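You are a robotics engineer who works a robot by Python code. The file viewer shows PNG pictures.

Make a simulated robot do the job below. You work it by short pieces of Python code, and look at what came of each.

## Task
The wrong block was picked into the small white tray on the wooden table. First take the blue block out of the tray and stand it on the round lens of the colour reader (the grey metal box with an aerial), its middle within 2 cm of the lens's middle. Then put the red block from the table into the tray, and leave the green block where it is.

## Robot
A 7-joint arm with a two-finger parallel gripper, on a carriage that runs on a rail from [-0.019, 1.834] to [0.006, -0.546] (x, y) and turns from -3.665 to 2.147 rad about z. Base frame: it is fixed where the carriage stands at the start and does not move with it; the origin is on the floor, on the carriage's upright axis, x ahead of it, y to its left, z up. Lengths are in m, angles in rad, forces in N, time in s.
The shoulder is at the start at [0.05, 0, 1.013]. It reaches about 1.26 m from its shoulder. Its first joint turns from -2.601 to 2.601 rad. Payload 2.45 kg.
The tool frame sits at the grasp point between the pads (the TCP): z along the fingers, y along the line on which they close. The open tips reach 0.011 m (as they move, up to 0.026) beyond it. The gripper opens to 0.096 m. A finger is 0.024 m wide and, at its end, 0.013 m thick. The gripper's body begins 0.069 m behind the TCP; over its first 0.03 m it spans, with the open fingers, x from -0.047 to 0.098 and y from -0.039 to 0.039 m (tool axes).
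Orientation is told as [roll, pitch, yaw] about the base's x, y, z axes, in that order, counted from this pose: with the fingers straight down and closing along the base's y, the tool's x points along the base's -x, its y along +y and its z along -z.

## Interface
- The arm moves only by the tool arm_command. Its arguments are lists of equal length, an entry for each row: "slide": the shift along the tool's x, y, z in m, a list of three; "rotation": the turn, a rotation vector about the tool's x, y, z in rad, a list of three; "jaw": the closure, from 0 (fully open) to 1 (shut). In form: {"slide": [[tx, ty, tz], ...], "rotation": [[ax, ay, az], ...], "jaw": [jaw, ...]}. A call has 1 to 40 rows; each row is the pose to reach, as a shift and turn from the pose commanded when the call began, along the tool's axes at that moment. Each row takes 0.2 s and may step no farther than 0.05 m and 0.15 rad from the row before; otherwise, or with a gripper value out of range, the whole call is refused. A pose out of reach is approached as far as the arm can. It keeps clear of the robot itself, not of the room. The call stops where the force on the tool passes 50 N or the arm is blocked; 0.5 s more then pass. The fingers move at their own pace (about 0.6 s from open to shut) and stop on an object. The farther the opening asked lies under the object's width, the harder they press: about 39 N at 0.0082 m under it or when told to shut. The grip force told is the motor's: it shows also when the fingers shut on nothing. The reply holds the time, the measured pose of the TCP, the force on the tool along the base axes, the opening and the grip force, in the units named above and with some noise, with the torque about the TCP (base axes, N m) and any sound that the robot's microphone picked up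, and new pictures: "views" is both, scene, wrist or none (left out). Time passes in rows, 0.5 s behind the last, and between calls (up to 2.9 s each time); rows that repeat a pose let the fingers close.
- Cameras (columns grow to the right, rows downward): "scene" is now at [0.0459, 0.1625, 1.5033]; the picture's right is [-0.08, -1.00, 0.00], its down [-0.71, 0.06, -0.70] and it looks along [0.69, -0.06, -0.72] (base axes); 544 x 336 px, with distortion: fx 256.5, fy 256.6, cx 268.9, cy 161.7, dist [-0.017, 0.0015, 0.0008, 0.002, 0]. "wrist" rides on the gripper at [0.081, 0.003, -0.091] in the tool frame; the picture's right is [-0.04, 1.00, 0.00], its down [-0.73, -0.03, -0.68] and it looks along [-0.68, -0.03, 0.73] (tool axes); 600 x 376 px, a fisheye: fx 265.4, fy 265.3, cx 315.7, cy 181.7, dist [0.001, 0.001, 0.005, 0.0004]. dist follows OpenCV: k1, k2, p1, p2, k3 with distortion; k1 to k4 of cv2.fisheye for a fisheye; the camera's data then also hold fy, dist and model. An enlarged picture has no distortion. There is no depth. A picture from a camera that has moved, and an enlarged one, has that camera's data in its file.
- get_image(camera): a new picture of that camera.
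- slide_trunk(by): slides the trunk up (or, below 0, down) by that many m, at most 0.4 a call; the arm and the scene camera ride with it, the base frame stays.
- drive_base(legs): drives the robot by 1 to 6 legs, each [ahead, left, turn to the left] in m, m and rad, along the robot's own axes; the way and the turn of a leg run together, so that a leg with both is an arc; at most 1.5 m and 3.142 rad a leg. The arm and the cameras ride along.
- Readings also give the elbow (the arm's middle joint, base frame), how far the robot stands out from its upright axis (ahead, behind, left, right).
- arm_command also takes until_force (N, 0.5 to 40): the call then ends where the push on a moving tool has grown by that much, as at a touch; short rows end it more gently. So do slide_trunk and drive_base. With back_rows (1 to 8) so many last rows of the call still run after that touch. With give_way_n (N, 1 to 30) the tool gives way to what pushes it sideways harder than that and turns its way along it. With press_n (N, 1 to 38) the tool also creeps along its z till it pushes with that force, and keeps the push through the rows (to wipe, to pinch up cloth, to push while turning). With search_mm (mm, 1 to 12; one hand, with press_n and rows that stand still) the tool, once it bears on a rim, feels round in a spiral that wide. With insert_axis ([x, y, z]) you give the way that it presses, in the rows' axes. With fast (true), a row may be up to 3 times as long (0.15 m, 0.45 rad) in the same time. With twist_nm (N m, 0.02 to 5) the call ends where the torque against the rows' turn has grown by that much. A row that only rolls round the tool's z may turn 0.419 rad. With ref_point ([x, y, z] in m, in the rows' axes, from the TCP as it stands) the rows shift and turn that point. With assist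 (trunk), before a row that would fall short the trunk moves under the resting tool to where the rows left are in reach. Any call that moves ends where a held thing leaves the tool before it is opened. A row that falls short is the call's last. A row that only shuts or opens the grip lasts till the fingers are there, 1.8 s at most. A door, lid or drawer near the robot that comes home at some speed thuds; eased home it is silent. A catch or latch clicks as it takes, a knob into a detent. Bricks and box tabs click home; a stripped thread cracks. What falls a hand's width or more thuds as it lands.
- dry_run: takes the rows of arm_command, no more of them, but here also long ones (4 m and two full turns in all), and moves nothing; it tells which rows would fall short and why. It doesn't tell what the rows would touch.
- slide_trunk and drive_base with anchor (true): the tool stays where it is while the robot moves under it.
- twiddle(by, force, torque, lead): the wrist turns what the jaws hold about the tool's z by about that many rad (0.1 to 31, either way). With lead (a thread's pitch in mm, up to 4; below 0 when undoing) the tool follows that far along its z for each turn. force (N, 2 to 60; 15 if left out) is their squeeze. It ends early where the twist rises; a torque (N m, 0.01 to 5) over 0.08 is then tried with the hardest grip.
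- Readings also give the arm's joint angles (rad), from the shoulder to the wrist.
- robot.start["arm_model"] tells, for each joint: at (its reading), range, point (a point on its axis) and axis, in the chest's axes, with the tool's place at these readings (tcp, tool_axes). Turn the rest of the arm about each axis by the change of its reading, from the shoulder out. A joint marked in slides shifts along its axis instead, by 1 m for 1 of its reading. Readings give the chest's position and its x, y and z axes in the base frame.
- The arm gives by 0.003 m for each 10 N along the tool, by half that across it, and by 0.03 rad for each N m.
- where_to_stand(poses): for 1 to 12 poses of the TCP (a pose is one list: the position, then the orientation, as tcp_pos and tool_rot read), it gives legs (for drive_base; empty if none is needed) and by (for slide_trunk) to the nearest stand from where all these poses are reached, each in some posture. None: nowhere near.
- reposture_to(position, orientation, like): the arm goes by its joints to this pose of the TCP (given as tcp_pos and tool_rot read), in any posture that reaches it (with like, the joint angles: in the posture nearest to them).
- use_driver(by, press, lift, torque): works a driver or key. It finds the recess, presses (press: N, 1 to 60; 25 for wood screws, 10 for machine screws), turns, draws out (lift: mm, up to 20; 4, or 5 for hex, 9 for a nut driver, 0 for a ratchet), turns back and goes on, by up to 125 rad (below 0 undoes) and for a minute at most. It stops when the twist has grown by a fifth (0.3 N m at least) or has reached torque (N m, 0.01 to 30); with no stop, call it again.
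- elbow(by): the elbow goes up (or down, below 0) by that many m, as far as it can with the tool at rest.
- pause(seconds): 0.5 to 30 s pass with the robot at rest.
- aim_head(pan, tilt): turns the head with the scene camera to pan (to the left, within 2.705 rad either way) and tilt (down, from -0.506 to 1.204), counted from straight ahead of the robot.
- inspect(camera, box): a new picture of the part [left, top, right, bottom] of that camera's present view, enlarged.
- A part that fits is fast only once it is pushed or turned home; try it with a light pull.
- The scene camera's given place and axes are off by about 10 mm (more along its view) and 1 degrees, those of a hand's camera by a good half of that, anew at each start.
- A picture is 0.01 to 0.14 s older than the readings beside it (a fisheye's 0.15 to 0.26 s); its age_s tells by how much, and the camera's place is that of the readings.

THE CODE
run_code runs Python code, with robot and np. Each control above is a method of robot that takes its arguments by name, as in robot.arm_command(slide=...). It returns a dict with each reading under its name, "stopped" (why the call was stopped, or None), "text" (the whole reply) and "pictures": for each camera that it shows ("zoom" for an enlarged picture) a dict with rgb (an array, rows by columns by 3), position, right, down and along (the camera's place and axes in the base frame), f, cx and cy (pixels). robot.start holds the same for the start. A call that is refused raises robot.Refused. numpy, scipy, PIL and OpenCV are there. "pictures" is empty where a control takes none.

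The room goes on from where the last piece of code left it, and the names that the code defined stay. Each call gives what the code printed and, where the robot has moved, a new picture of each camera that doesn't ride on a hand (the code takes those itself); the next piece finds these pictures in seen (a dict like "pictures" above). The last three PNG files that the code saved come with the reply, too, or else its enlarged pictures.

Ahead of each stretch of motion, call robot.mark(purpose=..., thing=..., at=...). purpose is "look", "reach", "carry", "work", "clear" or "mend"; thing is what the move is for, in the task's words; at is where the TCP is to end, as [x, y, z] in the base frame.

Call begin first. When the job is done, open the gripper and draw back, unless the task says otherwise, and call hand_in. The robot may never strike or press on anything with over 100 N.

Request:
begin()

```text
The code runs in /workdir/runs/start0.
t: 0.0
tcp_pos: [0.5773, -0.2593, 1.0711]
tool_rot: [0.0, 0.0, -0.001]
ft_force: [-0.7, -0.3, 0.2]
torque: [0.03, 0.0, 0.01]
opening: 0.0961
grasp_force: 0.1
joint angles: [0.456, 2.009, 0.103, 0.084, 0.0, -2.009, -0.457]
elbow: [0.4979, -0.2178, 1.2449]
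trunk travel left (down, up): [-0.518, 0.192]
robot x, y, heading: [0.0017, -0.0023, -0.004]
stands out: [0.626, 0.267, 2.045, 0.757]
chest position: [0.0004, 0.0001, 1.0116]
chest axes: [[1.0, 0.0, 0.0], [0.0, 1.0, 0.0], [0.0, 0.0, 1.0]]
head pan, tilt: [-0.082, 0.799]
at 0 s; pictures: scene
```

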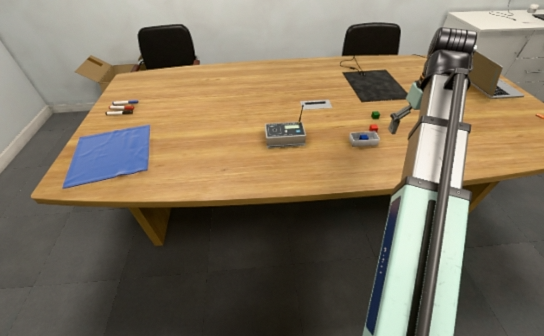

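```python
import pprint
s=robot.start
for k,v in s.items():
    if k!='pictures': print(k, v)
print({k:{kk:(vv if kk!='rgb' else vv.shape) for kk,vv in v.items()} for k,v in s['pictures'].items()})
from PIL import Image
z=robot.inspect(camera='scene',box=[250,85,400,175])
print({kk:(vv if kk!='rgb' else vv.shape) for kk,vv in z['pictures']['zoom'].items()})
Image.fromarray(z['pictures']['zoom']['rgb']).save('z1.png')
w=robot.get_image(camera='wrist')
print({kk:(vv if kk!='rgb' else vv.shape) for kk,vv in w['pictures']['wrist'].items()})
Image.fromarray(w['pictures']['wrist']['rgb']).save('w1.png')
```

```text
stopped None
text t: 0.0
tcp_pos: [0.5773, -0.2593, 1.0711]
tool_rot: [0.0, 0.0, -0.001]
ft_force: [-0.7, -0.3, 0.2]
torque: [0.03, 0.0, 0.01]
opening: 0.0961
grasp_force: 0.1
joint angles: [0.456, 2.009, 0.103, 0.084, 0.0, -2.009, -0.457]
elbow: [0.4979, -0.2178, 1.2449]
trunk travel left (down, up): [-0.518, 0.192]
robot x, y, heading: [0.0017, -0.0023, -0.004]
stands out: [0.626, 0.267, 2.045, 0.757]
chest position: [0.0004, 0.0001, 1.0116]
chest axes: [[1.0, 0.0, 0.0], [0.0, 1.0, 0.0], [0.0, 0.0, 1.0]]
head pan, tilt: [-0.082, 0.799]
t 0.0
tcp_pos [0.5773, -0.2593, 1.0711]
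tool_rot [0.0, 0.0, -0.001]
ft_force [-0.7, -0.3, 0.2]
torque [0.03, 0.0, 0.01]
opening 0.0961
grasp_force 0.1
joint angles [0.456, 2.009, 0.103, 0.084, 0.0, -2.009, -0.457]
elbow [0.4979, -0.2178, 1.2449]
trunk travel left (down, up) [-0.518, 0.192]
robot x, y, heading [0.0017, -0.0023, -0.004]
stands out [0.626, 0.267, 2.045, 0.757]
chest position [0.0004, 0.0001, 1.0116]
chest axes [[1.0, 0.0, 0.0], [0.0, 1.0, 0.0], [0.0, 0.0, 1.0]]
head pan, tilt [-0.082, 0.799]
arm_model {'at': [0.4564, 2.00835, 0.10367, 0.08447, -0.00017, -2.00835, -0.45658], 'range': [[-2.56563, 2.56563], [0.66323, 2.40855], [0.0, 0.29671], [0.0, 0.29671], [-2.86234, 2.86234], [-2.00713, 2.00713], [-3.00197, 3.00197]], 'point': [[0.05, 0.0, -0.13], [0.05, 0.0, 0.0], [0.4107, -0.1771, 0.188], [0.4956, -0.2188, 0.2322], [0.4956, -0.2188, 0.2322], [0.5769, -0.2587, 0.2746], [0.5769, -0.2587, 0.2096]], 'axis': [[0.0, 0.0, -1.0], [-0.4407, -0.8977, 0.0], [0.8131, -0.3992, 0.4237], [0.8131, -0.3992, 0.4237], [0.8131, -0.3992, 0.4237], [-0.4407, -0.8976, 0.0001], [-0.0001, -0.0001, -1.0]], 'slides': [False, False, True, True, False, False, False], 'tcp': [0.5769, -0.2587, 0.058], 'tool_axes': [[-1.0, -0.0002, 0.0001], [-0.0002, 1.0, -0.0001], [-0.0001, -0.0001, -1.0]]}
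{'scene': {'position': array([0.0459, 0.1625, 1.5033]), 'right': array([-0.0823, -0.9966,  0.    ]), 'down': array([-0.7149,  0.059 , -0.6967]), 'along': array([ 0.6944, -0.0573, -0.7173]), 'f': 256.5, 'cx': 268.9, 'cy': 161.7, 'fy': 256.6, 'dist': array([-0.017 ,  0.0015,  0.0008,  0.002 ,  0.    ]), 'model': 'radial', 'age_s': 0.028, 'rgb': (336, 544, 3)}, 'wrist': {'position': array([ 0.4948, -0.2563,  1.1614]), 'right': array([ 3.960e-02,  9.992e-01, -1.000e-04]), 'down': array([ 0.7342, -0.029 ,  0.6783]), 'along': array([ 0.6778, -0.027 , -0.7348]), 'f': 265.4, 'cx': 315.7, 'cy': 181.7, 'fy': 265.3, 'dist': array([0.001 , 0.001 , 0.005 , 0.0004]), 'model': 'fisheye', 'age_s': 0.217, 'rgb': (376, 600, 3)}}
{'position': array([0.0459, 0.1625, 1.5033]), 'right': array([-0.0823, -0.9966,  0.    ]), 'down': array([-0.7149,  0.059 , -0.6967]), 'along': array([ 0.6944, -0.0573, -0.7173]), 'f': 927.3, 'cx': 68.6, 'cy': 281.6, 'age_s': 0.028, 'rgb': (333, 544, 3)}
{'position': array([ 0.4948, -0.2563,  1.1614]), 'right': array([ 3.960e-02,  9.992e-01, -1.000e-04]), 'down': array([ 0.7342, -0.029 ,  0.6783]), 'along': array([ 0.6778, -0.027 , -0.7348]), 'f': 265.4, 'cx': 315.7, 'cy': 181.7, 'fy': 265.3, 'dist': array([0.001 , 0.001 , 0.005 , 0.0004]), 'model': 'fisheye', 'age_s': 0.217, 'rgb': (376, 600, 3)}
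at 0 s; pictures: z1.png, w1.png
```

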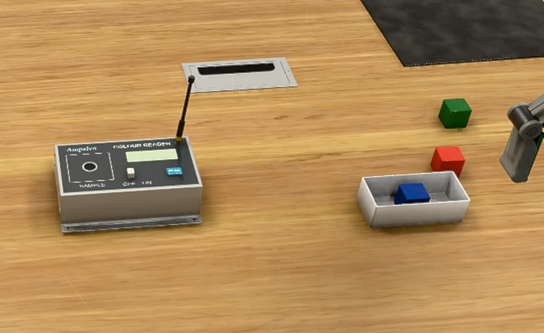

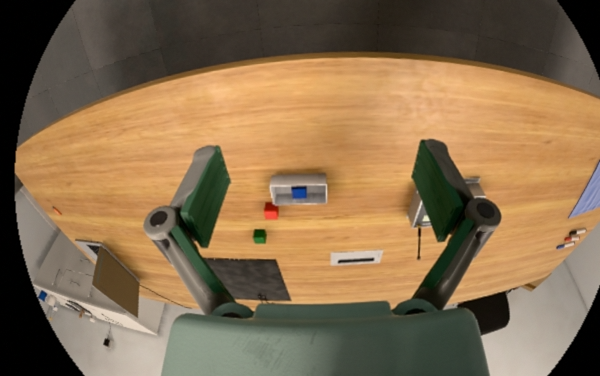

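```python
def zoom(cam,box,name,scale=2):
    z=robot.inspect(camera=cam,box=box)['pictures']['zoom']
    im=Image.fromarray(z['rgb']); im=im.resize((im.width*scale,im.height*scale),Image.BICUBIC); im.save(name)
    print(name,{kk:(vv if kk!='rgb' else vv.shape) for kk,vv in z.items()})
    return z
zs1=zoom('scene',[325,102,405,152],'zs1.png')
zs2=zoom('scene',[248,102,328,152],'zs2.png')
zw1=zoom('wrist',[230,165,360,250],'zw1.png')
```

```text
zs1.png {'position': array([0.0459, 0.1625, 1.5033]), 'right': array([-0.0823, -0.9966,  0.    ]), 'down': array([-0.7149,  0.059 , -0.6967]), 'along': array([ 0.6944, -0.0573, -0.7173]), 'f': 1698.9, 'cx': -365.5, 'cy': 397.1, 'age_s': 0.028, 'rgb': (333, 544, 3)}
zs2.png {'position': array([0.0459, 0.1625, 1.5033]), 'right': array([-0.0823, -0.9966,  0.    ]), 'down': array([-0.7149,  0.059 , -0.6967]), 'along': array([ 0.6944, -0.0573, -0.7173]), 'f': 1704.7, 'cx': 145.3, 'cy': 397.3, 'age_s': 0.028, 'rgb': (333, 544, 3)}
zw1.png {'position': array([ 0.4948, -0.2563,  1.1614]), 'right': array([ 3.960e-02,  9.992e-01, -1.000e-04]), 'down': array([ 0.7342, -0.029 ,  0.6783]), 'along': array([ 0.6778, -0.027 , -0.7348]), 'f': 1165.3, 'cx': 398.9, 'cy': 178.8, 'age_s': 0.217, 'rgb': (600, 600, 3)}
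at 0 s; pictures: zs1.png, zs2.png, zw1.png
```

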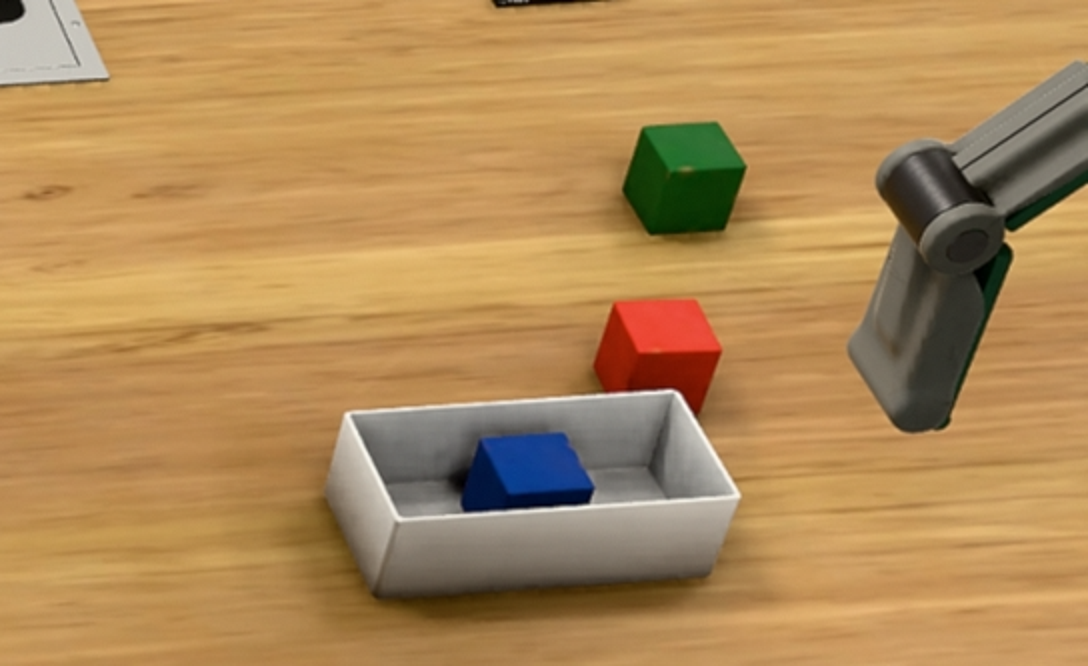

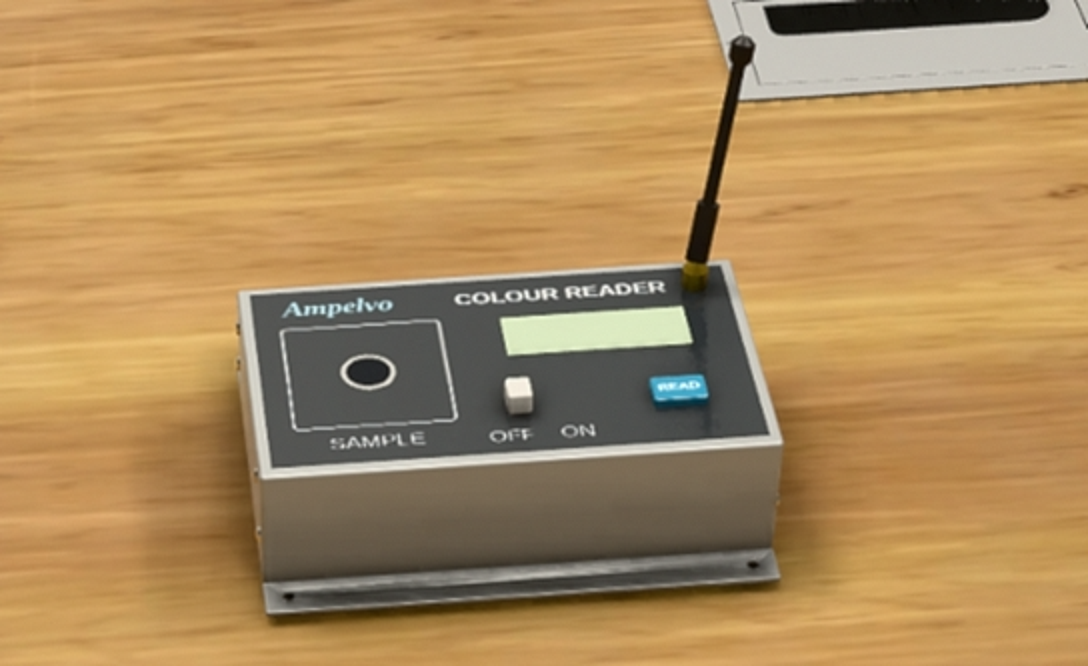

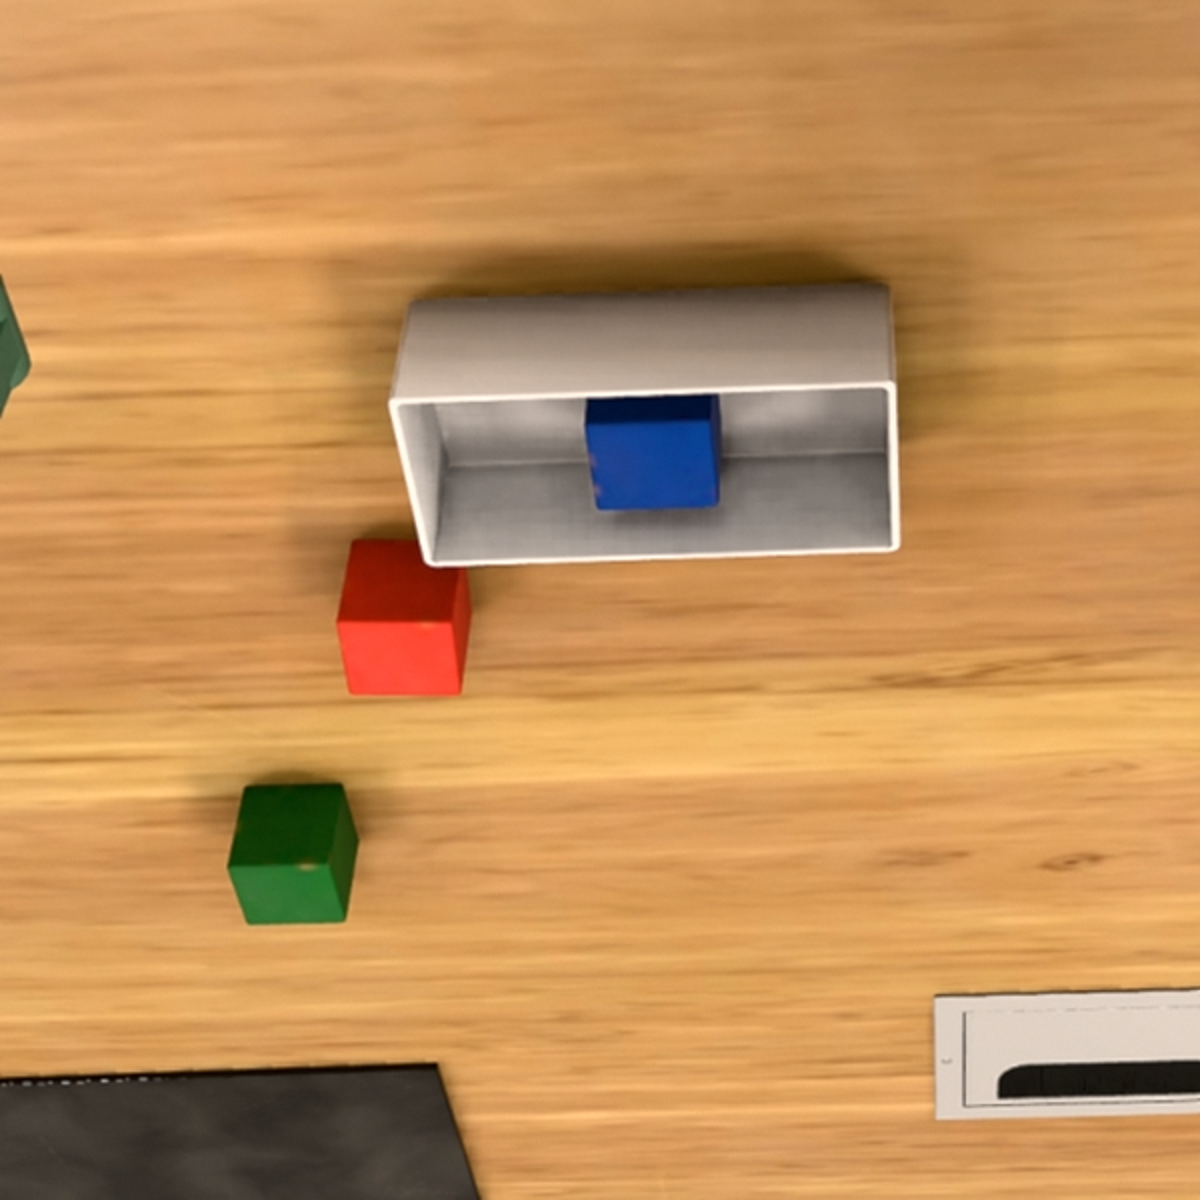

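```python
def ray(c,u,v,s=2):
    u=(u+0.5)/s-0.5; v=(v+0.5)/s-0.5
    d=c['right']*(u-c['cx'])/c['f']+c['down']*(v-c['cy'])/c['f']+c['along']
    return np.array(c['position']),d/np.linalg.norm(d)
def tri(rays):
    A=np.zeros((3,3));b=np.zeros(3)
    for p,d in rays:
        M=np.eye(3)-np.outer(d,d);A+=M;b+=M@p
    x=np.linalg.solve(A,b)
    return x,[np.linalg.norm(np.cross(x-p,d)) for p,d in rays]
def onz(r,z):
    p,d=r; return p+d*(z-p[2])/d[2]
P={'tray':([(347,412),(677,390),(740,495),(398,520)],[(899,549),(426,566),(391,401),(895,383)]),
'blue':([(481,437),(565,433),(594,487),(509,494)],[(718,505),(597,509),(585,422),(712,419)]),
'red':([(614,301),(696,299),(721,349),(638,352)],[(461,694),(349,693),(337,620),(453,622)]),
'green':([(642,126),(717,122),(746,166),(668,171)],[(345,921),(247,923),(229,865),(329,866)]),
'traybot':([(708,575),(377,598)],[(410,300),(889,283)]),
'greenbot':([(724,230),(650,235)],[(246,786),(342,783)]),
'plate':([(109,79),(497,7)],[(935,995),(438,1063)])}
np.set_printoptions(precision=4,suppress=True)
for k,(a,b) in P.items():
    print(k)
    for p,q in zip(a,b):
        x,e=tri([ray(zs1,*p),ray(zw1,*q)]);print('  ',x,np.array(e))
zw2=zoom('wrist',[390,165,510,270],'zw2.png')
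```

```text
tray
   [ 0.8641 -0.2499  0.8137] [0.0064 0.0064]
   [ 0.8522 -0.35    0.8256] [0.0065 0.0065]
   [ 0.8053 -0.3515  0.8231] [0.0075 0.0075]
   [ 0.8159 -0.2509  0.811 ] [0.0074 0.0074]
blue
   [ 0.8491 -0.2886  0.8132] [0.0065 0.0065]
   [ 0.8463 -0.3141  0.8157] [0.0068 0.0068]
   [ 0.8222 -0.3148  0.8139] [0.0069 0.0069]
   [ 0.8239 -0.2887  0.8119] [0.0073 0.0073]
red
   [ 0.9002 -0.3488  0.8226] [0.0052 0.0052]
   [ 0.8937 -0.3725  0.8269] [0.0052 0.0052]
   [ 0.8701 -0.3717  0.8255] [0.0056 0.0056]
   [ 0.8758 -0.3477  0.8217] [0.0059 0.0059]
green
   [ 0.9828 -0.3878  0.8291] [0.003 0.003]
   [ 0.9757 -0.41    0.834 ] [0.0028 0.0028]
   [ 0.948  -0.4084  0.8361] [0.0031 0.0031]
   [ 0.9575 -0.3873  0.8294] [0.0038 0.0038]
traybot
   [ 0.8101 -0.3537  0.7863] [0.0083 0.0083]
   [ 0.8167 -0.2517  0.778 ] [0.008 0.008]
greenbot
   [ 0.9494 -0.4094  0.8104] [0.0045 0.0045]
   [ 0.9565 -0.3878  0.8046] [0.0046 0.0046]
plate
   [ 1.0958 -0.2395  0.7817] [0.004 0.004]
   [ 1.101  -0.3851  0.7997] [0.0022 0.0022]
zw2.png {'position': array([ 0.4948, -0.2563,  1.1614]), 'right': array([ 0.0396,  0.9992, -0.0001]), 'down': array([ 0.7342, -0.029 ,  0.6783]), 'along': array([ 0.6778, -0.027 , -0.7348]), 'f': 918.1, 'cx': -264.5, 'cy': 138.9, 'age_s': 0.217, 'rgb': (600, 600, 3)}
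at 0 s; pictures: zw2.png
```

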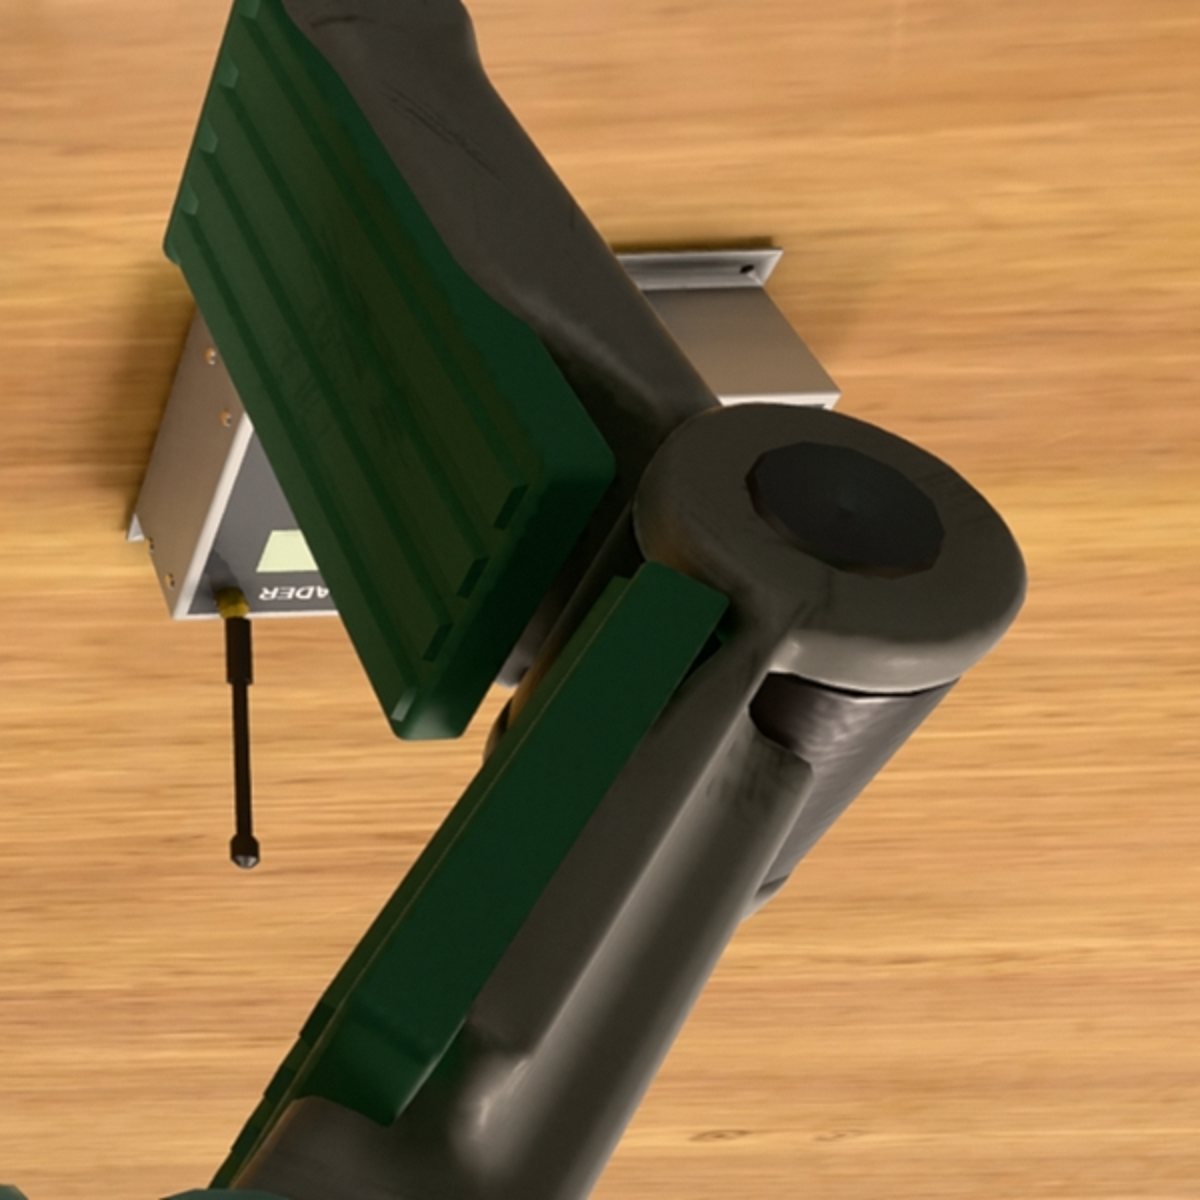

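```python
zs3=zoom('scene',[50,90,190,200],'zs3.png')
zw3=zoom('wrist',[520,150,600,270],'zw3.png')
zs4=zoom('scene',[290,55,430,140],'zs4.png')
```

```text
zs3.png {'position': array([0.0459, 0.1625, 1.5033]), 'right': array([-0.0823, -0.9966,  0.    ]), 'down': array([-0.7149,  0.059 , -0.6967]), 'along': array([ 0.6944, -0.0573, -0.7173]), 'f': 763.7, 'cx': 722.1, 'cy': 217.5, 'age_s': 0.028, 'rgb': (333, 544, 3)}
zw3.png {'position': array([ 0.4948, -0.2563,  1.1614]), 'right': array([ 0.0396,  0.9992, -0.0001]), 'down': array([ 0.7342, -0.029 ,  0.6783]), 'along': array([ 0.6778, -0.027 , -0.7348]), 'f': 638.0, 'cx': -619.6, 'cy': 174.6, 'age_s': 0.217, 'rgb': (600, 600, 3)}
zs4.png {'position': array([0.0459, 0.1625, 1.5033]), 'right': array([-0.0823, -0.9966,  0.    ]), 'down': array([-0.7149,  0.059 , -0.6967]), 'along': array([ 0.6944, -0.0573, -0.7173]), 'f': 990.1, 'cx': -81.5, 'cy': 415.8, 'age_s': 0.028, 'rgb': (333, 544, 3)}
at 0 s; pictures: zs3.png, zw3.png, zs4.png
```

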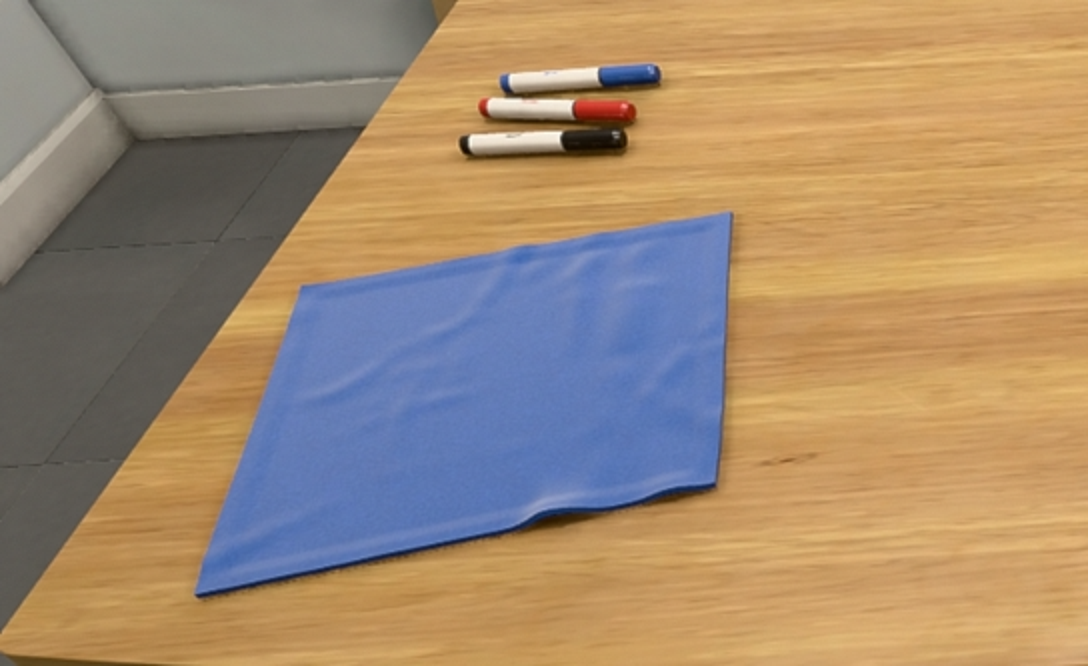

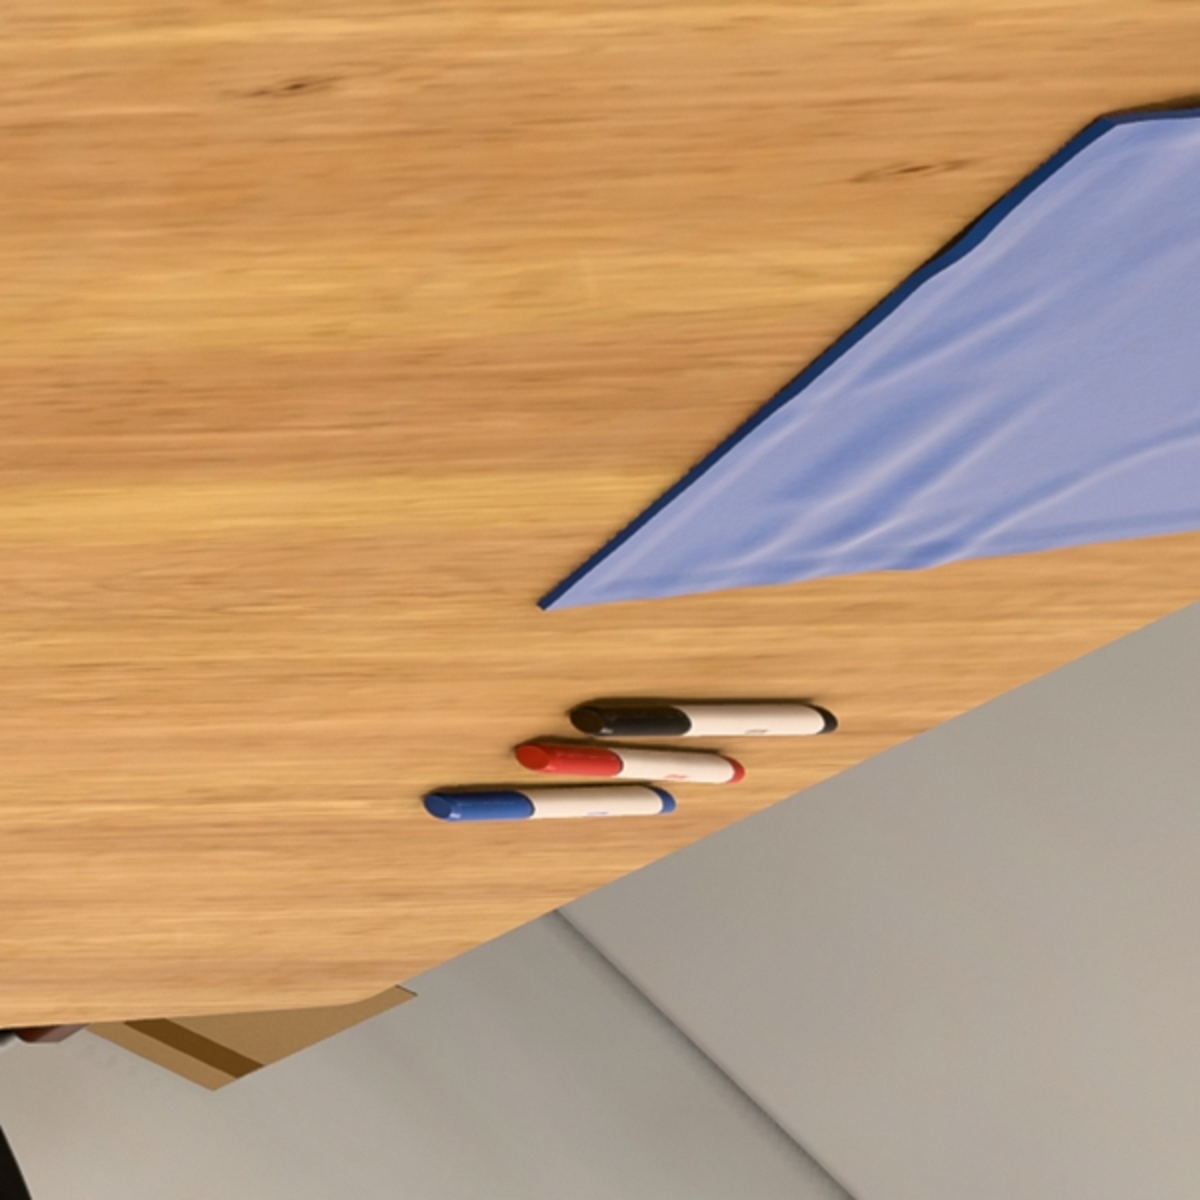

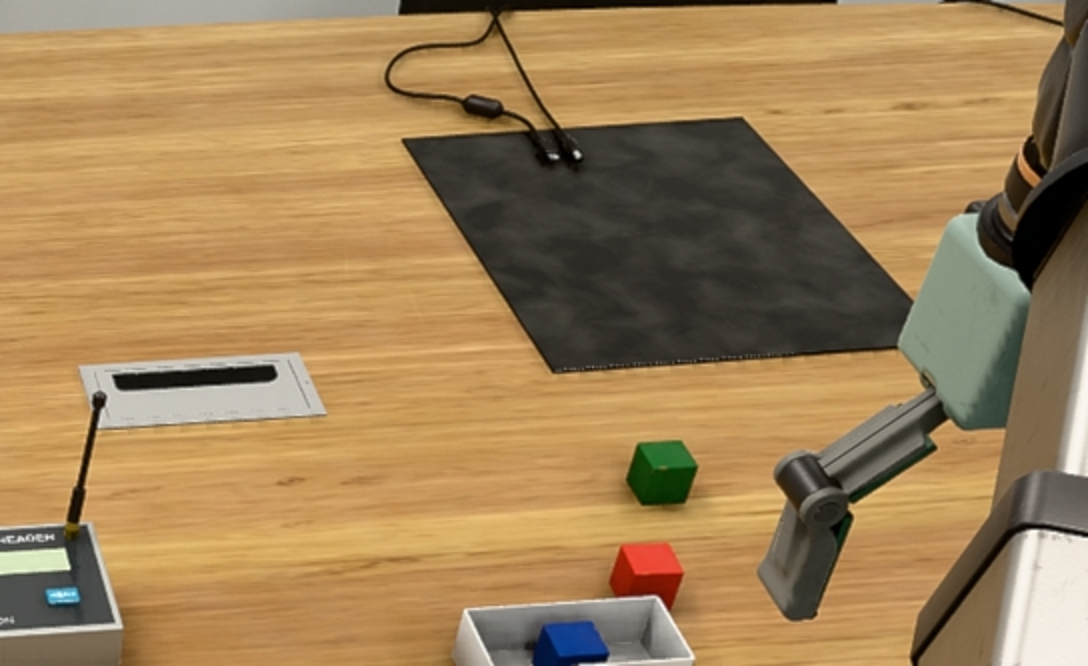

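```python
zw4=zoom('wrist',[200,230,400,310],'zw4.png')
zs5=zoom('scene',[375,80,455,140],'zs5.png')
zw5=zoom('wrist',[395,125,515,255],'zw5.png')
```

```text
zw4.png {'position': array([ 0.4948, -0.2563,  1.1614]), 'right': array([ 0.0396,  0.9992, -0.0001]), 'down': array([ 0.7342, -0.029 ,  0.6783]), 'along': array([ 0.6778, -0.027 , -0.7348]), 'f': 691.3, 'cx': 352.1, 'cy': 40.7, 'age_s': 0.217, 'rgb': (600, 600, 3)}
zs5.png {'position': array([0.0459, 0.1625, 1.5033]), 'right': array([-0.0823, -0.9966,  0.    ]), 'down': array([-0.7149,  0.059 , -0.6967]), 'along': array([ 0.6944, -0.0573, -0.7173]), 'f': 1407.2, 'cx': -533.0, 'cy': 452.2, 'age_s': 0.028, 'rgb': (333, 544, 3)}
zw5.png {'position': array([ 0.4948, -0.2563,  1.1614]), 'right': array([ 0.0396,  0.9992, -0.0001]), 'down': array([ 0.7342, -0.029 ,  0.6783]), 'along': array([ 0.6778, -0.027 , -0.7348]), 'f': 916.8, 'cx': -282.7, 'cy': 261.5, 'age_s': 0.217, 'rgb': (600, 600, 3)}
at 0 s; pictures: zw4.png, zs5.png, zw5.png
```

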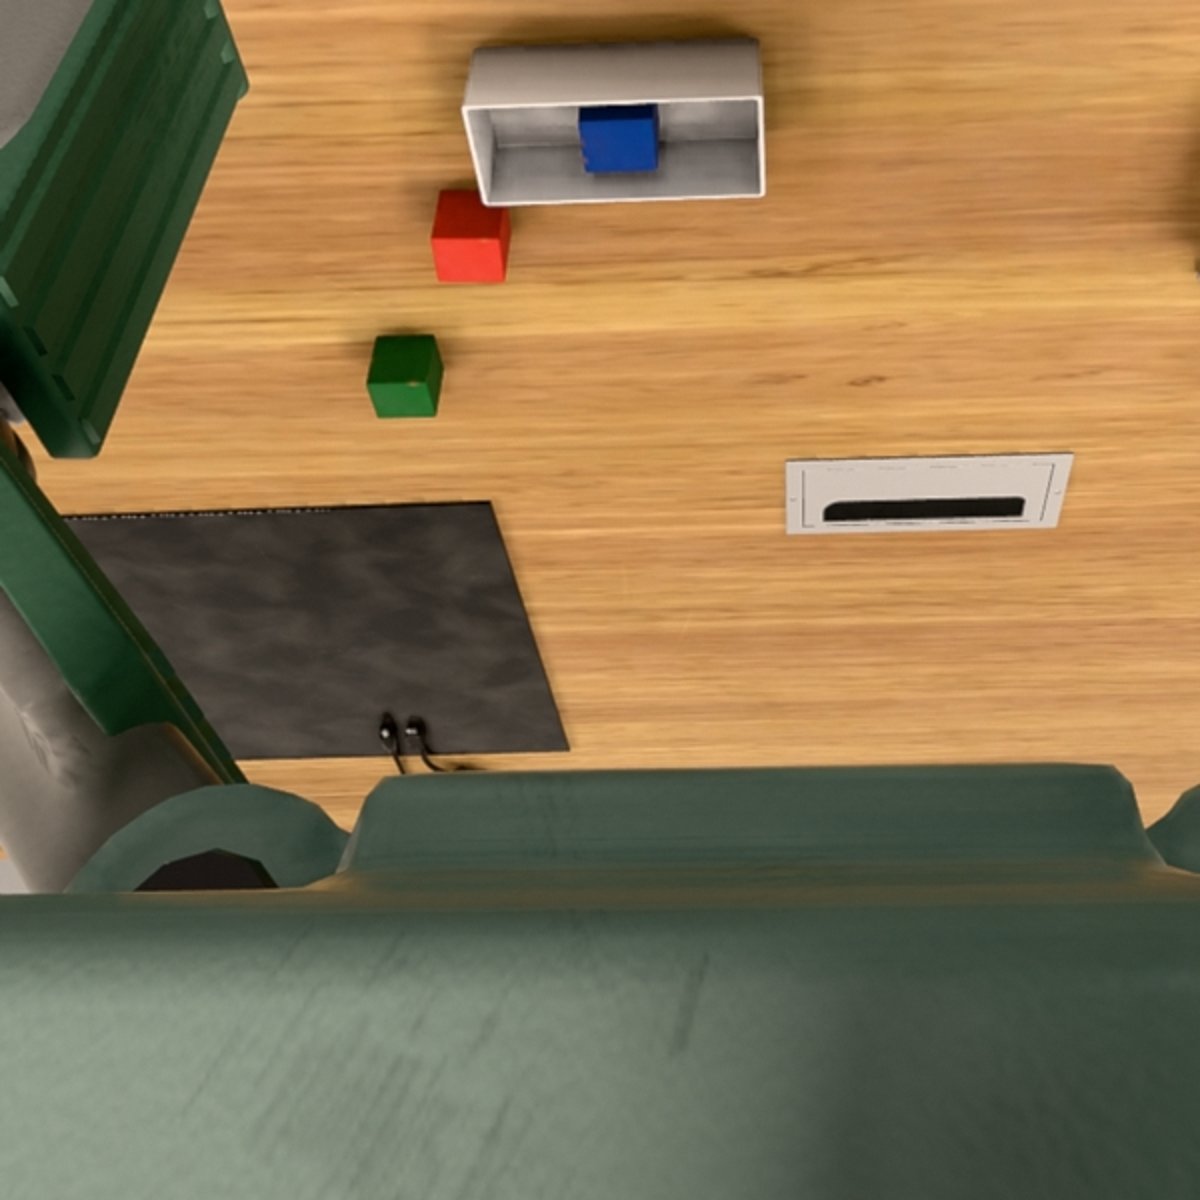

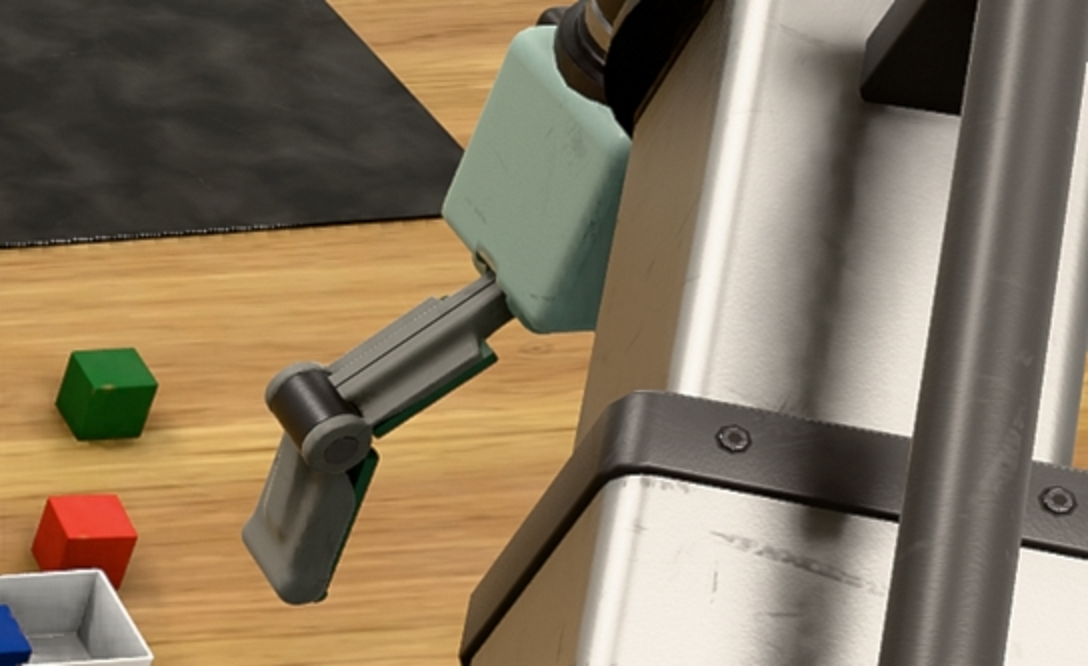

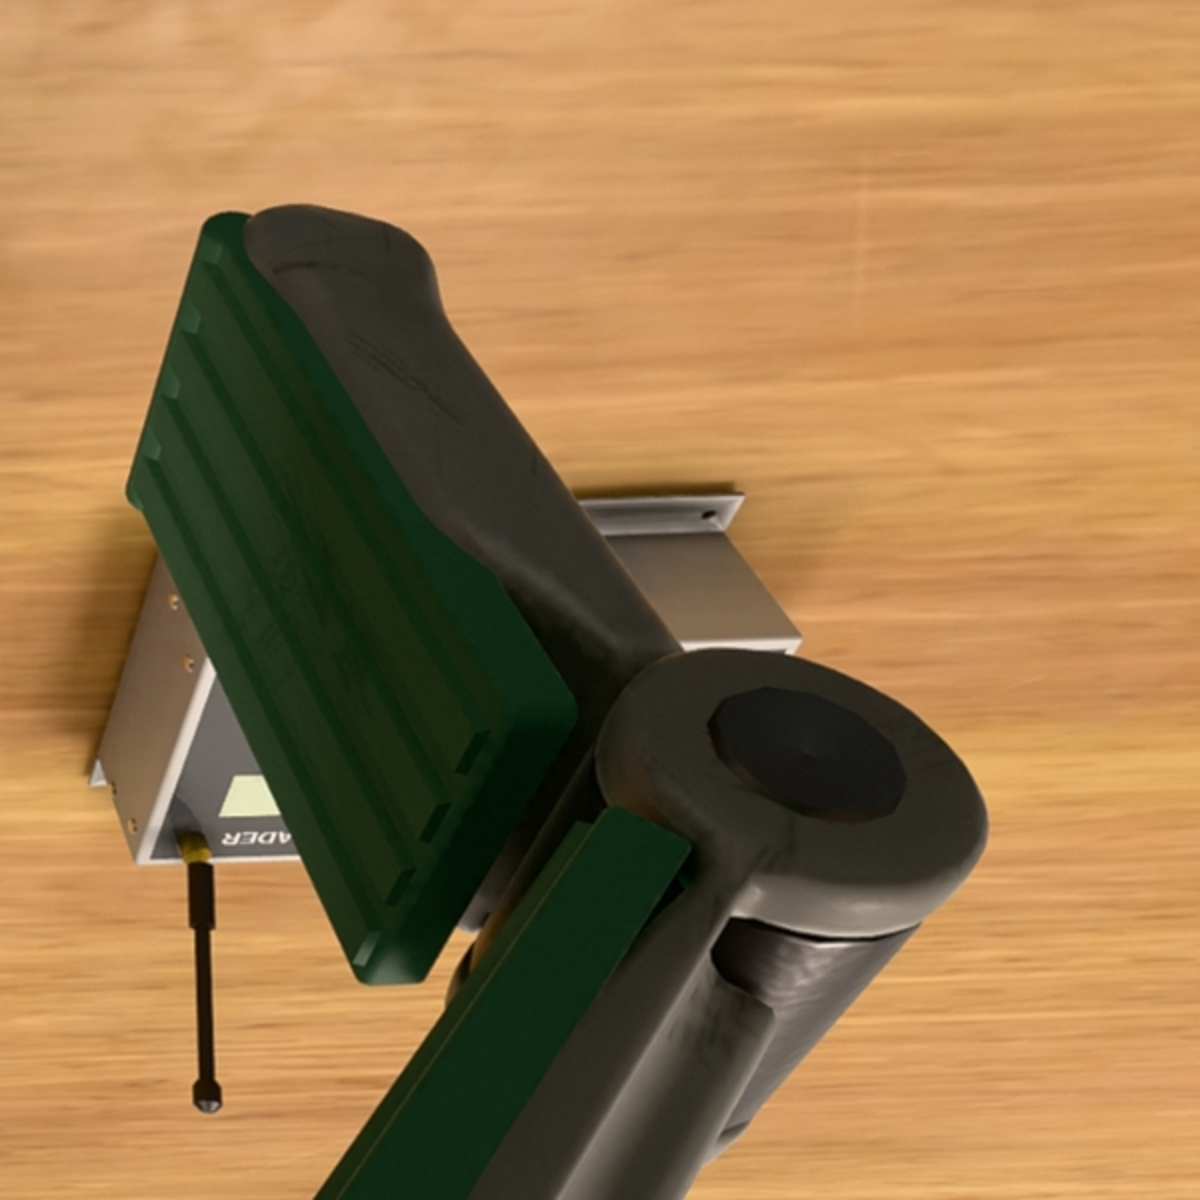

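```python
from scipy.optimize import least_squares
from scipy.spatial.transform import Rotation as Rot
R0=np.diag([-1.,1,-1])
def toolR(rpy): return Rot.from_euler('xyz',rpy).as_matrix()@R0
OBS=[] # (name,camkey,cam,u,v)
GRP={} # name->(group,offset,sigma)
def add(name,key,c,uv): OBS.append((name,key,c,uv[0],uv[1]))
for k,(a,b) in P.items():
    for i,(p,q) in enumerate(zip(a,b)):
        n=f'{k}{i}'; add(n,'s',zs1,p); add(n,'w',zw1,q)
        GRP[n]={'tray':('tray',0,.0005),'blue':('blue',0,.0005),'red':('red',0,.0005),'green':('red',0,.0005),'traybot':('T',0.001,.001),'greenbot':('T',0,.001),'plate':('T',.002,.001)}[k]
def pair(n,cs,p,cw,q,g=None):
    add(n,'s',cs,p);add(n,'w',cw,q)
    if g: GRP[n]=g
pair('cloth0',zs3,(731,212),zw3,(545,610),('T',.003,.002))
pair('cloth1',zs3,(716,484),zw3,(1112,126),('T',.003,.002))
pair('knot',zs3,(787,460),zw3,(911,169),('T',0,.0003))
pair('knot2',zs1,(55,192),zw1,(1078,861),('T',0,.0003))
pair('mat1',zs4,(402,140),zw4,(570,750),('T',.002,.001))
pair('pl1',zs4,(299,352),zw4,(787,534),('T',.002,.001))
pair('pl2',zs4,(79,366),zw4,(1057,527),('T',.002,.001))
pair('ant',zs2,(742,47),zw2,(245,855))
pair('rFR',zs2,(728,261),zw2,(174,618),('R',0,.0005))
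pair('rNL',zs2,(261,478),zw2,(840,395),('R',0,.0005))
pair('rhole',zs2,(289,597),zw2,(747,269),('T',.002,.002))
pair('dFR',zs2,(683,306),zw2,(256,572),('R',0.0005,.0005))
pair('dNR',zs2,(692,342),zw2,(273,531),('R',0.0005,.0005))
pair('knuckle',zs1,(967,245),zw2,(846,509))
for n,p in [('lens',(368,371)),('rFL',(238,292)),('rNR',(782,442))]:
    add(n,'s',zs2,p);GRP[n]=('R',0,.0005)
def camR(c): return np.stack([c['right'],c['down'],c['along']],1)
def corr(c,e):
    R=camR(c); return np.array(c['position'])+R@e[:3], R@Rot.from_rotvec(e[3:]).as_matrix()
def BA(extra=None,verbose=True):
    names=sorted({o[0] for o in OBS}); groups=sorted({g[0] for g in GRP.values()}); keys=sorted({o[1] for o in OBS})
    X0=[]
    for n in names:
        rs=[ray(o[2],o[3],o[4]) for o in OBS if o[0]==n]
        X0.append(tri(rs)[0] if len(rs)>1 else onz(rs[0],0.82))
    x0=np.r_[np.zeros(6*len(keys)),np.full(len(groups),.8),np.ravel(X0)]
    def unpack(x):
        E={k:x[6*i:6*i+6] for i,k in enumerate(keys)};o=6*len(keys)
        G=dict(zip(groups,x[o:o+len(groups)]));X=dict(zip(names,x[o+len(groups):].reshape(-1,3)));return E,G,X
    def res(x):
        E,G,X=unpack(x);r=[]
        for n,k,c,u,v in OBS:
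            p,R=corr(c,E[k]);q=R.T@(X[n]-p);q/=np.linalg.norm(q)
            d=np.array([((u+.5)/2-.5-c['cx'])/c['f'],((v+.5)/2-.5-c['cy'])/c['f'],1]);d/=np.linalg.norm(d)
            r+=list((q-d)/(0.0007 if k[0]=='s' else 0.0012))
        for n,(g,o,sg) in GRP.items(): r.append((X[n][2]-G[g]-o)/sg)
        for k in keys:
            if k=='s': r+=list(E[k]/np.array([.006,.006,.01,.012,.012,.012]))
            elif k=='w': r+=list(E[k]/np.array([.0035,.0035,.006,.007,.007,.007]))
            else: r+=list((E[k]-E[k[0]])/np.array([.0007]*3+[.002]*3))
        if extra: r+=extra(E,G,X)
        return np.array(r)
    s=least_squares(res,x0,x_scale=.01)
    sd=np.sqrt(np.diag(np.linalg.inv(s.jac.T@s.jac)))
    E,G,X=unpack(s.x);Es,Gs,Xs=unpack(sd)
    if verbose:
        print('cost',s.cost,len(s.fun)-len(x0)-len(OBS));print(E,G,Gs)
        for n in names: print(n,X[n],Xs[n])
        rr=np.linalg.norm(s.fun[:3*len(OBS)].reshape(-1,3),axis=1)
        print([(o[0],o[1],round(a,1)) for o,a in zip(OBS,rr) if a>2])
    return E,G,X
E,G,X=BA()
```

```text
cost 9.713097697794032 65
{'s': array([-0.0039, -0.0052,  0.0049,  0.0041, -0.0126,  0.0053]), 'w': array([-0.0013, -0.0018, -0.0017,  0.0023,  0.0028, -0.0021])} {'R': np.float64(0.7979688579153983), 'T': np.float64(0.7502590392775661), 'blue': np.float64(0.7797092204267462), 'red': np.float64(0.7776368329497539), 'tray': np.float64(0.7838746882419109)} {'R': np.float64(0.0077609863251198626), 'T': np.float64(0.008430161760750702), 'blue': np.float64(0.007982080522201326), 'red': np.float64(0.00820989000103337), 'tray': np.float64(0.007927283917293469)}
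ant [ 0.9928 -0.0467  0.8773] [0.0098 0.005  0.007 ]
blue0 [ 0.8892 -0.2907  0.7797] [0.0087 0.0045 0.008 ]
blue1 [ 0.8893 -0.3192  0.7797] [0.0088 0.0047 0.008 ]
blue2 [ 0.8611 -0.3192  0.7797] [0.0084 0.0046 0.008 ]
blue3 [ 0.8607 -0.2904  0.7797] [0.0084 0.0044 0.008 ]
cloth0 [1.0903 0.6748 0.7538] [0.013  0.0138 0.0087]
cloth1 [0.7844 0.6098 0.7541] [0.0089 0.0121 0.0085]
dFR [ 0.9598 -0.0274  0.7985] [0.0094 0.005  0.0078]
dNR [ 0.9399 -0.0272  0.7985] [0.0092 0.0049 0.0078]
green0 [ 1.0597 -0.4082  0.7776] [0.0115 0.006  0.0082]
green1 [ 1.0597 -0.4365  0.7776] [0.0116 0.0062 0.0082]
green2 [ 1.0315 -0.4362  0.7776] [0.0112 0.0061 0.0082]
green3 [ 1.0323 -0.408   0.7776] [0.0111 0.0059 0.0082]
greenbot0 [ 1.0311 -0.4361  0.7503] [0.0109 0.0061 0.0085]
greenbot1 [ 1.0307 -0.4082  0.7503] [0.0109 0.0058 0.0085]
knot [0.8063 0.5684 0.7502] [0.0089 0.0115 0.0084]
knot2 [ 1.0763 -0.1963  0.7504] [0.0113 0.005  0.0084]
knuckle [ 0.56   -0.1961  1.106 ] [0.0048 0.0033 0.0048]
lens [0.9356 0.081  0.798 ] [0.0093 0.0057 0.0078]
mat1 [ 1.5204 -0.3919  0.7522] [0.0187 0.0077 0.0085]
pl1 [ 1.2229 -0.2361  0.7521] [0.0137 0.0057 0.0085]
pl2 [ 1.2205 -0.082   0.7521] [0.0136 0.0058 0.0085]
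plate0 [ 1.1461 -0.2367  0.7518] [0.0124 0.0053 0.0085]
plate1 [ 1.1801 -0.4011  0.7522] [0.0131 0.0063 0.0085]
rFL [0.9822 0.1208 0.798 ] [0.01   0.0063 0.0078]
rFR [ 0.9839 -0.0471  0.7979] [0.0098 0.005  0.0078]
rNL [0.8853 0.1198 0.7979] [0.0086 0.0059 0.0078]
rNR [ 0.887  -0.0481  0.798 ] [0.0086 0.0046 0.0078]
red0 [ 0.959  -0.3613  0.7777] [0.01   0.0052 0.0082]
red1 [ 0.9576 -0.3899  0.7776] [0.01   0.0055 0.0082]
red2 [ 0.9295 -0.3881  0.7776] [0.0096 0.0054 0.0082]
red3 [ 0.9309 -0.3594  0.7777] [0.0096 0.0051 0.0082]
rhole [0.8772 0.1123 0.7531] [0.0087 0.0059 0.0083]
tray0 [ 0.9013 -0.2483  0.7839] [0.0088 0.0044 0.0079]
tray1 [ 0.9031 -0.3612  0.7838] [0.009  0.005  0.0079]
tray2 [ 0.8487 -0.3613  0.7839] [0.0083 0.0049 0.0079]
tray3 [ 0.8471 -0.2486  0.7839] [0.0081 0.0042 0.0079]
traybot0 [ 0.8474 -0.3606  0.7509] [0.0083 0.0049 0.0085]
traybot1 [ 0.846  -0.2489  0.7512] [0.0082 0.0042 0.0084]
[]
at 0 s; pictures: none, as the robot has not moved
```

```python
cmd={'p':np.array(s['tcp_pos']),'R':toolR(s['tool_rot']),'jaw':0.0}
def bez(pts,n=400):
    pts=np.array(pts,float);out=[]
    for t in np.linspace(0,1,n):
        q=pts.copy()
        while len(q)>1:q=(1-t)*q[:-1]+t*q[1:]
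        out.append(q[0])
    return np.array(out)
def plan(ctrl,yaw=None,jaw=None,vmax=0.042,nmin=3,jw=(0,1),yw=(0,1),curve=None):
    C=bez([cmd['p']]+list(ctrl)) if curve is None else curve
    L=np.r_[0,np.cumsum(np.linalg.norm(np.diff(C,axis=0),axis=1))]
    n=max(nmin,int(np.ceil(L[-1]*1.5/vmax)))
    t=np.arange(1,n+1)/n; u=3*t**2-2*t**3
    Pp=np.stack([np.interp(u*L[-1],L,C[:,i]) for i in range(3)],1)
    R1=cmd['R'] if yaw is None else toolR([0,0,yaw])
    rv=Rot.from_matrix(cmd['R'].T@R1).as_rotvec()
    j1=cmd['jaw'] if jaw is None else jaw
    f=lambda w:np.clip((u-w[0])/(w[1]-w[0]),0,1)
    rows=dict(slide=((Pp-cmd['p'])@cmd['R']).tolist(),rotation=np.outer(f(yw),rv).tolist(),jaw=(cmd['jaw']+(j1-cmd['jaw'])*f(jw)).tolist())
    return rows,dict(p=Pp[-1],R=R1,jaw=j1),Pp
def go(pl,**kw):
    global last
    last=robot.arm_command(**pl[0],**kw);cmd.update(pl[1]);print(last['text']);print('stopped',last['stopped'],'cmd',cmd['p']);return last
pl=plan([[0.76,-0.29,1.04],[0.873,-0.305,0.97],[0.873,-0.305,0.855]],yaw=0.0,jaw=0.42,jw=(0.1,0.8))
d=robot.dry_run(**pl[0]);print(d['text'])
print(robot.where_to_stand(poses=[[0.875,-0.305,0.784,0,0,0],[0.936,0.081,0.83,0,0,0],[0.944,-0.375,0.78,0,0,-0.05],[0.9,-0.1,0.92,0,0,0]])['text'])
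print(pl[2])
```

```text
every row is in reach
legs: [[0.0014, -0.1401, 0.0]]
by: 0.0
[[ 0.5823 -0.2601  1.0702]
 [ 0.5963 -0.2625  1.0677]
 [ 0.6178 -0.266   1.0633]
 [ 0.6454 -0.2706  1.0569]
 [ 0.6774 -0.2757  1.048 ]
 [ 0.7123 -0.2812  1.0361]
 [ 0.7482 -0.2868  1.0208]
 [ 0.783  -0.2921  1.0016]
 [ 0.8144 -0.2967  0.9783]
 [ 0.8399 -0.3004  0.9515]
 [ 0.8577 -0.3029  0.9231]
 [ 0.8677 -0.3043  0.8963]
 [ 0.8719 -0.3048  0.8745]
 [ 0.8729 -0.305   0.8601]
 [ 0.873  -0.305   0.855 ]]
at 0 s; pictures: scene
```

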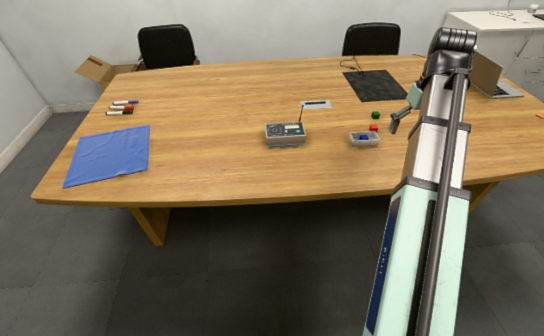

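```python
for p,yw in [([0.875,-0.305,0.78],0),([0.945,0.081,0.825],0),([0.945,0.081,0.92],0),([0.944,-0.375,0.775],-0.05),([0.964,-0.385,0.775],-0.05),([0.954,-0.375,0.9],-0.05)]:
    rv=Rot.from_matrix(cmd['R'].T@toolR([0,0,yw])).as_rotvec()
    print(p,robot.dry_run(slide=[((np.array(p)-cmd['p'])@cmd['R']).tolist()],rotation=[rv.tolist()],jaw=[0.4])['text'])
```

```text
[0.875, -0.305, 0.78] every row is in reach
[0.945, 0.081, 0.825] every row is in reach
[0.945, 0.081, 0.92] every row is in reach
[0.944, -0.375, 0.775] every row is in reach
[0.964, -0.385, 0.775] every row is in reach
[0.954, -0.375, 0.9] every row is in reach
at 0 s; pictures: scene
```

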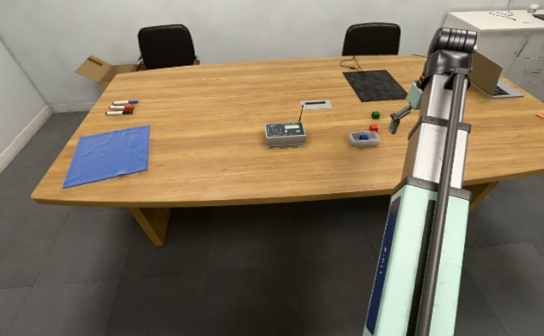

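```python
robot.mark(purpose='reach',thing='blue block',at=[0.875,-0.305,0.784])
r=go(pl,views='wrist')
w=robot.get_image(camera='wrist');print(w['text'])
Image.fromarray(w['pictures']['wrist']['rgb']).resize((1200,752),Image.BICUBIC).save('w2.png')
zw6=zoom('wrist',[200,40,430,220],'zw6.png')
zs6=zoom('scene',[325,102,405,152],'zs6.png')
```

```text
t: 3.6
tcp_pos: [0.8722, -0.303, 0.8559]
tool_rot: [0.0, 0.003, 0.001]
ft_force: [0.2, 0.4, 0.3]
torque: [0.0, 0.01, 0.0]
opening: 0.0558
grasp_force: 0.0
joint angles: [0.353, 1.639, 0.218, 0.201, 0.0, -1.642, -0.353]
elbow: [0.7793, -0.2703, 1.0647]
joints allow a turn about the tool's z of: [3.316, -2.618]
trunk travel left (down, up): [-0.518, 0.192]
robot x, y, heading: [0.0017, -0.0023, -0.004]
stands out: [0.92, 0.267, 2.045, 0.757]
chest position: [0.0004, 0.0001, 1.0116]
chest axes: [[1.0, 0.0, 0.0], [0.0, 1.0, 0.0], [0.0, 0.0, 1.0]]
head pan, tilt: [-0.082, 0.799]
stopped None cmd [ 0.873 -0.305  0.855]
taken
zw6.png {'position': array([ 0.7907, -0.3019,  0.9462]), 'right': array([0.0411, 0.9992, 0.0004]), 'down': array([ 0.7368, -0.0306,  0.6754]), 'along': array([ 0.6749, -0.0275, -0.7374]), 'f': 580.7, 'cx': 301.9, 'cy': 439.8, 'age_s': 0.215, 'rgb': (600, 600, 3)}
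zs6.png {'position': array([0.0459, 0.1625, 1.5033]), 'right': array([-0.0823, -0.9966,  0.    ]), 'down': array([-0.7149,  0.059 , -0.6967]), 'along': array([ 0.6944, -0.0573, -0.7173]), 'f': 1698.9, 'cx': -365.5, 'cy': 397.1, 'age_s': 0.026, 'rgb': (333, 544, 3)}
at 4 s; pictures: scene, w2.png, zw6.png, zs6.png
```

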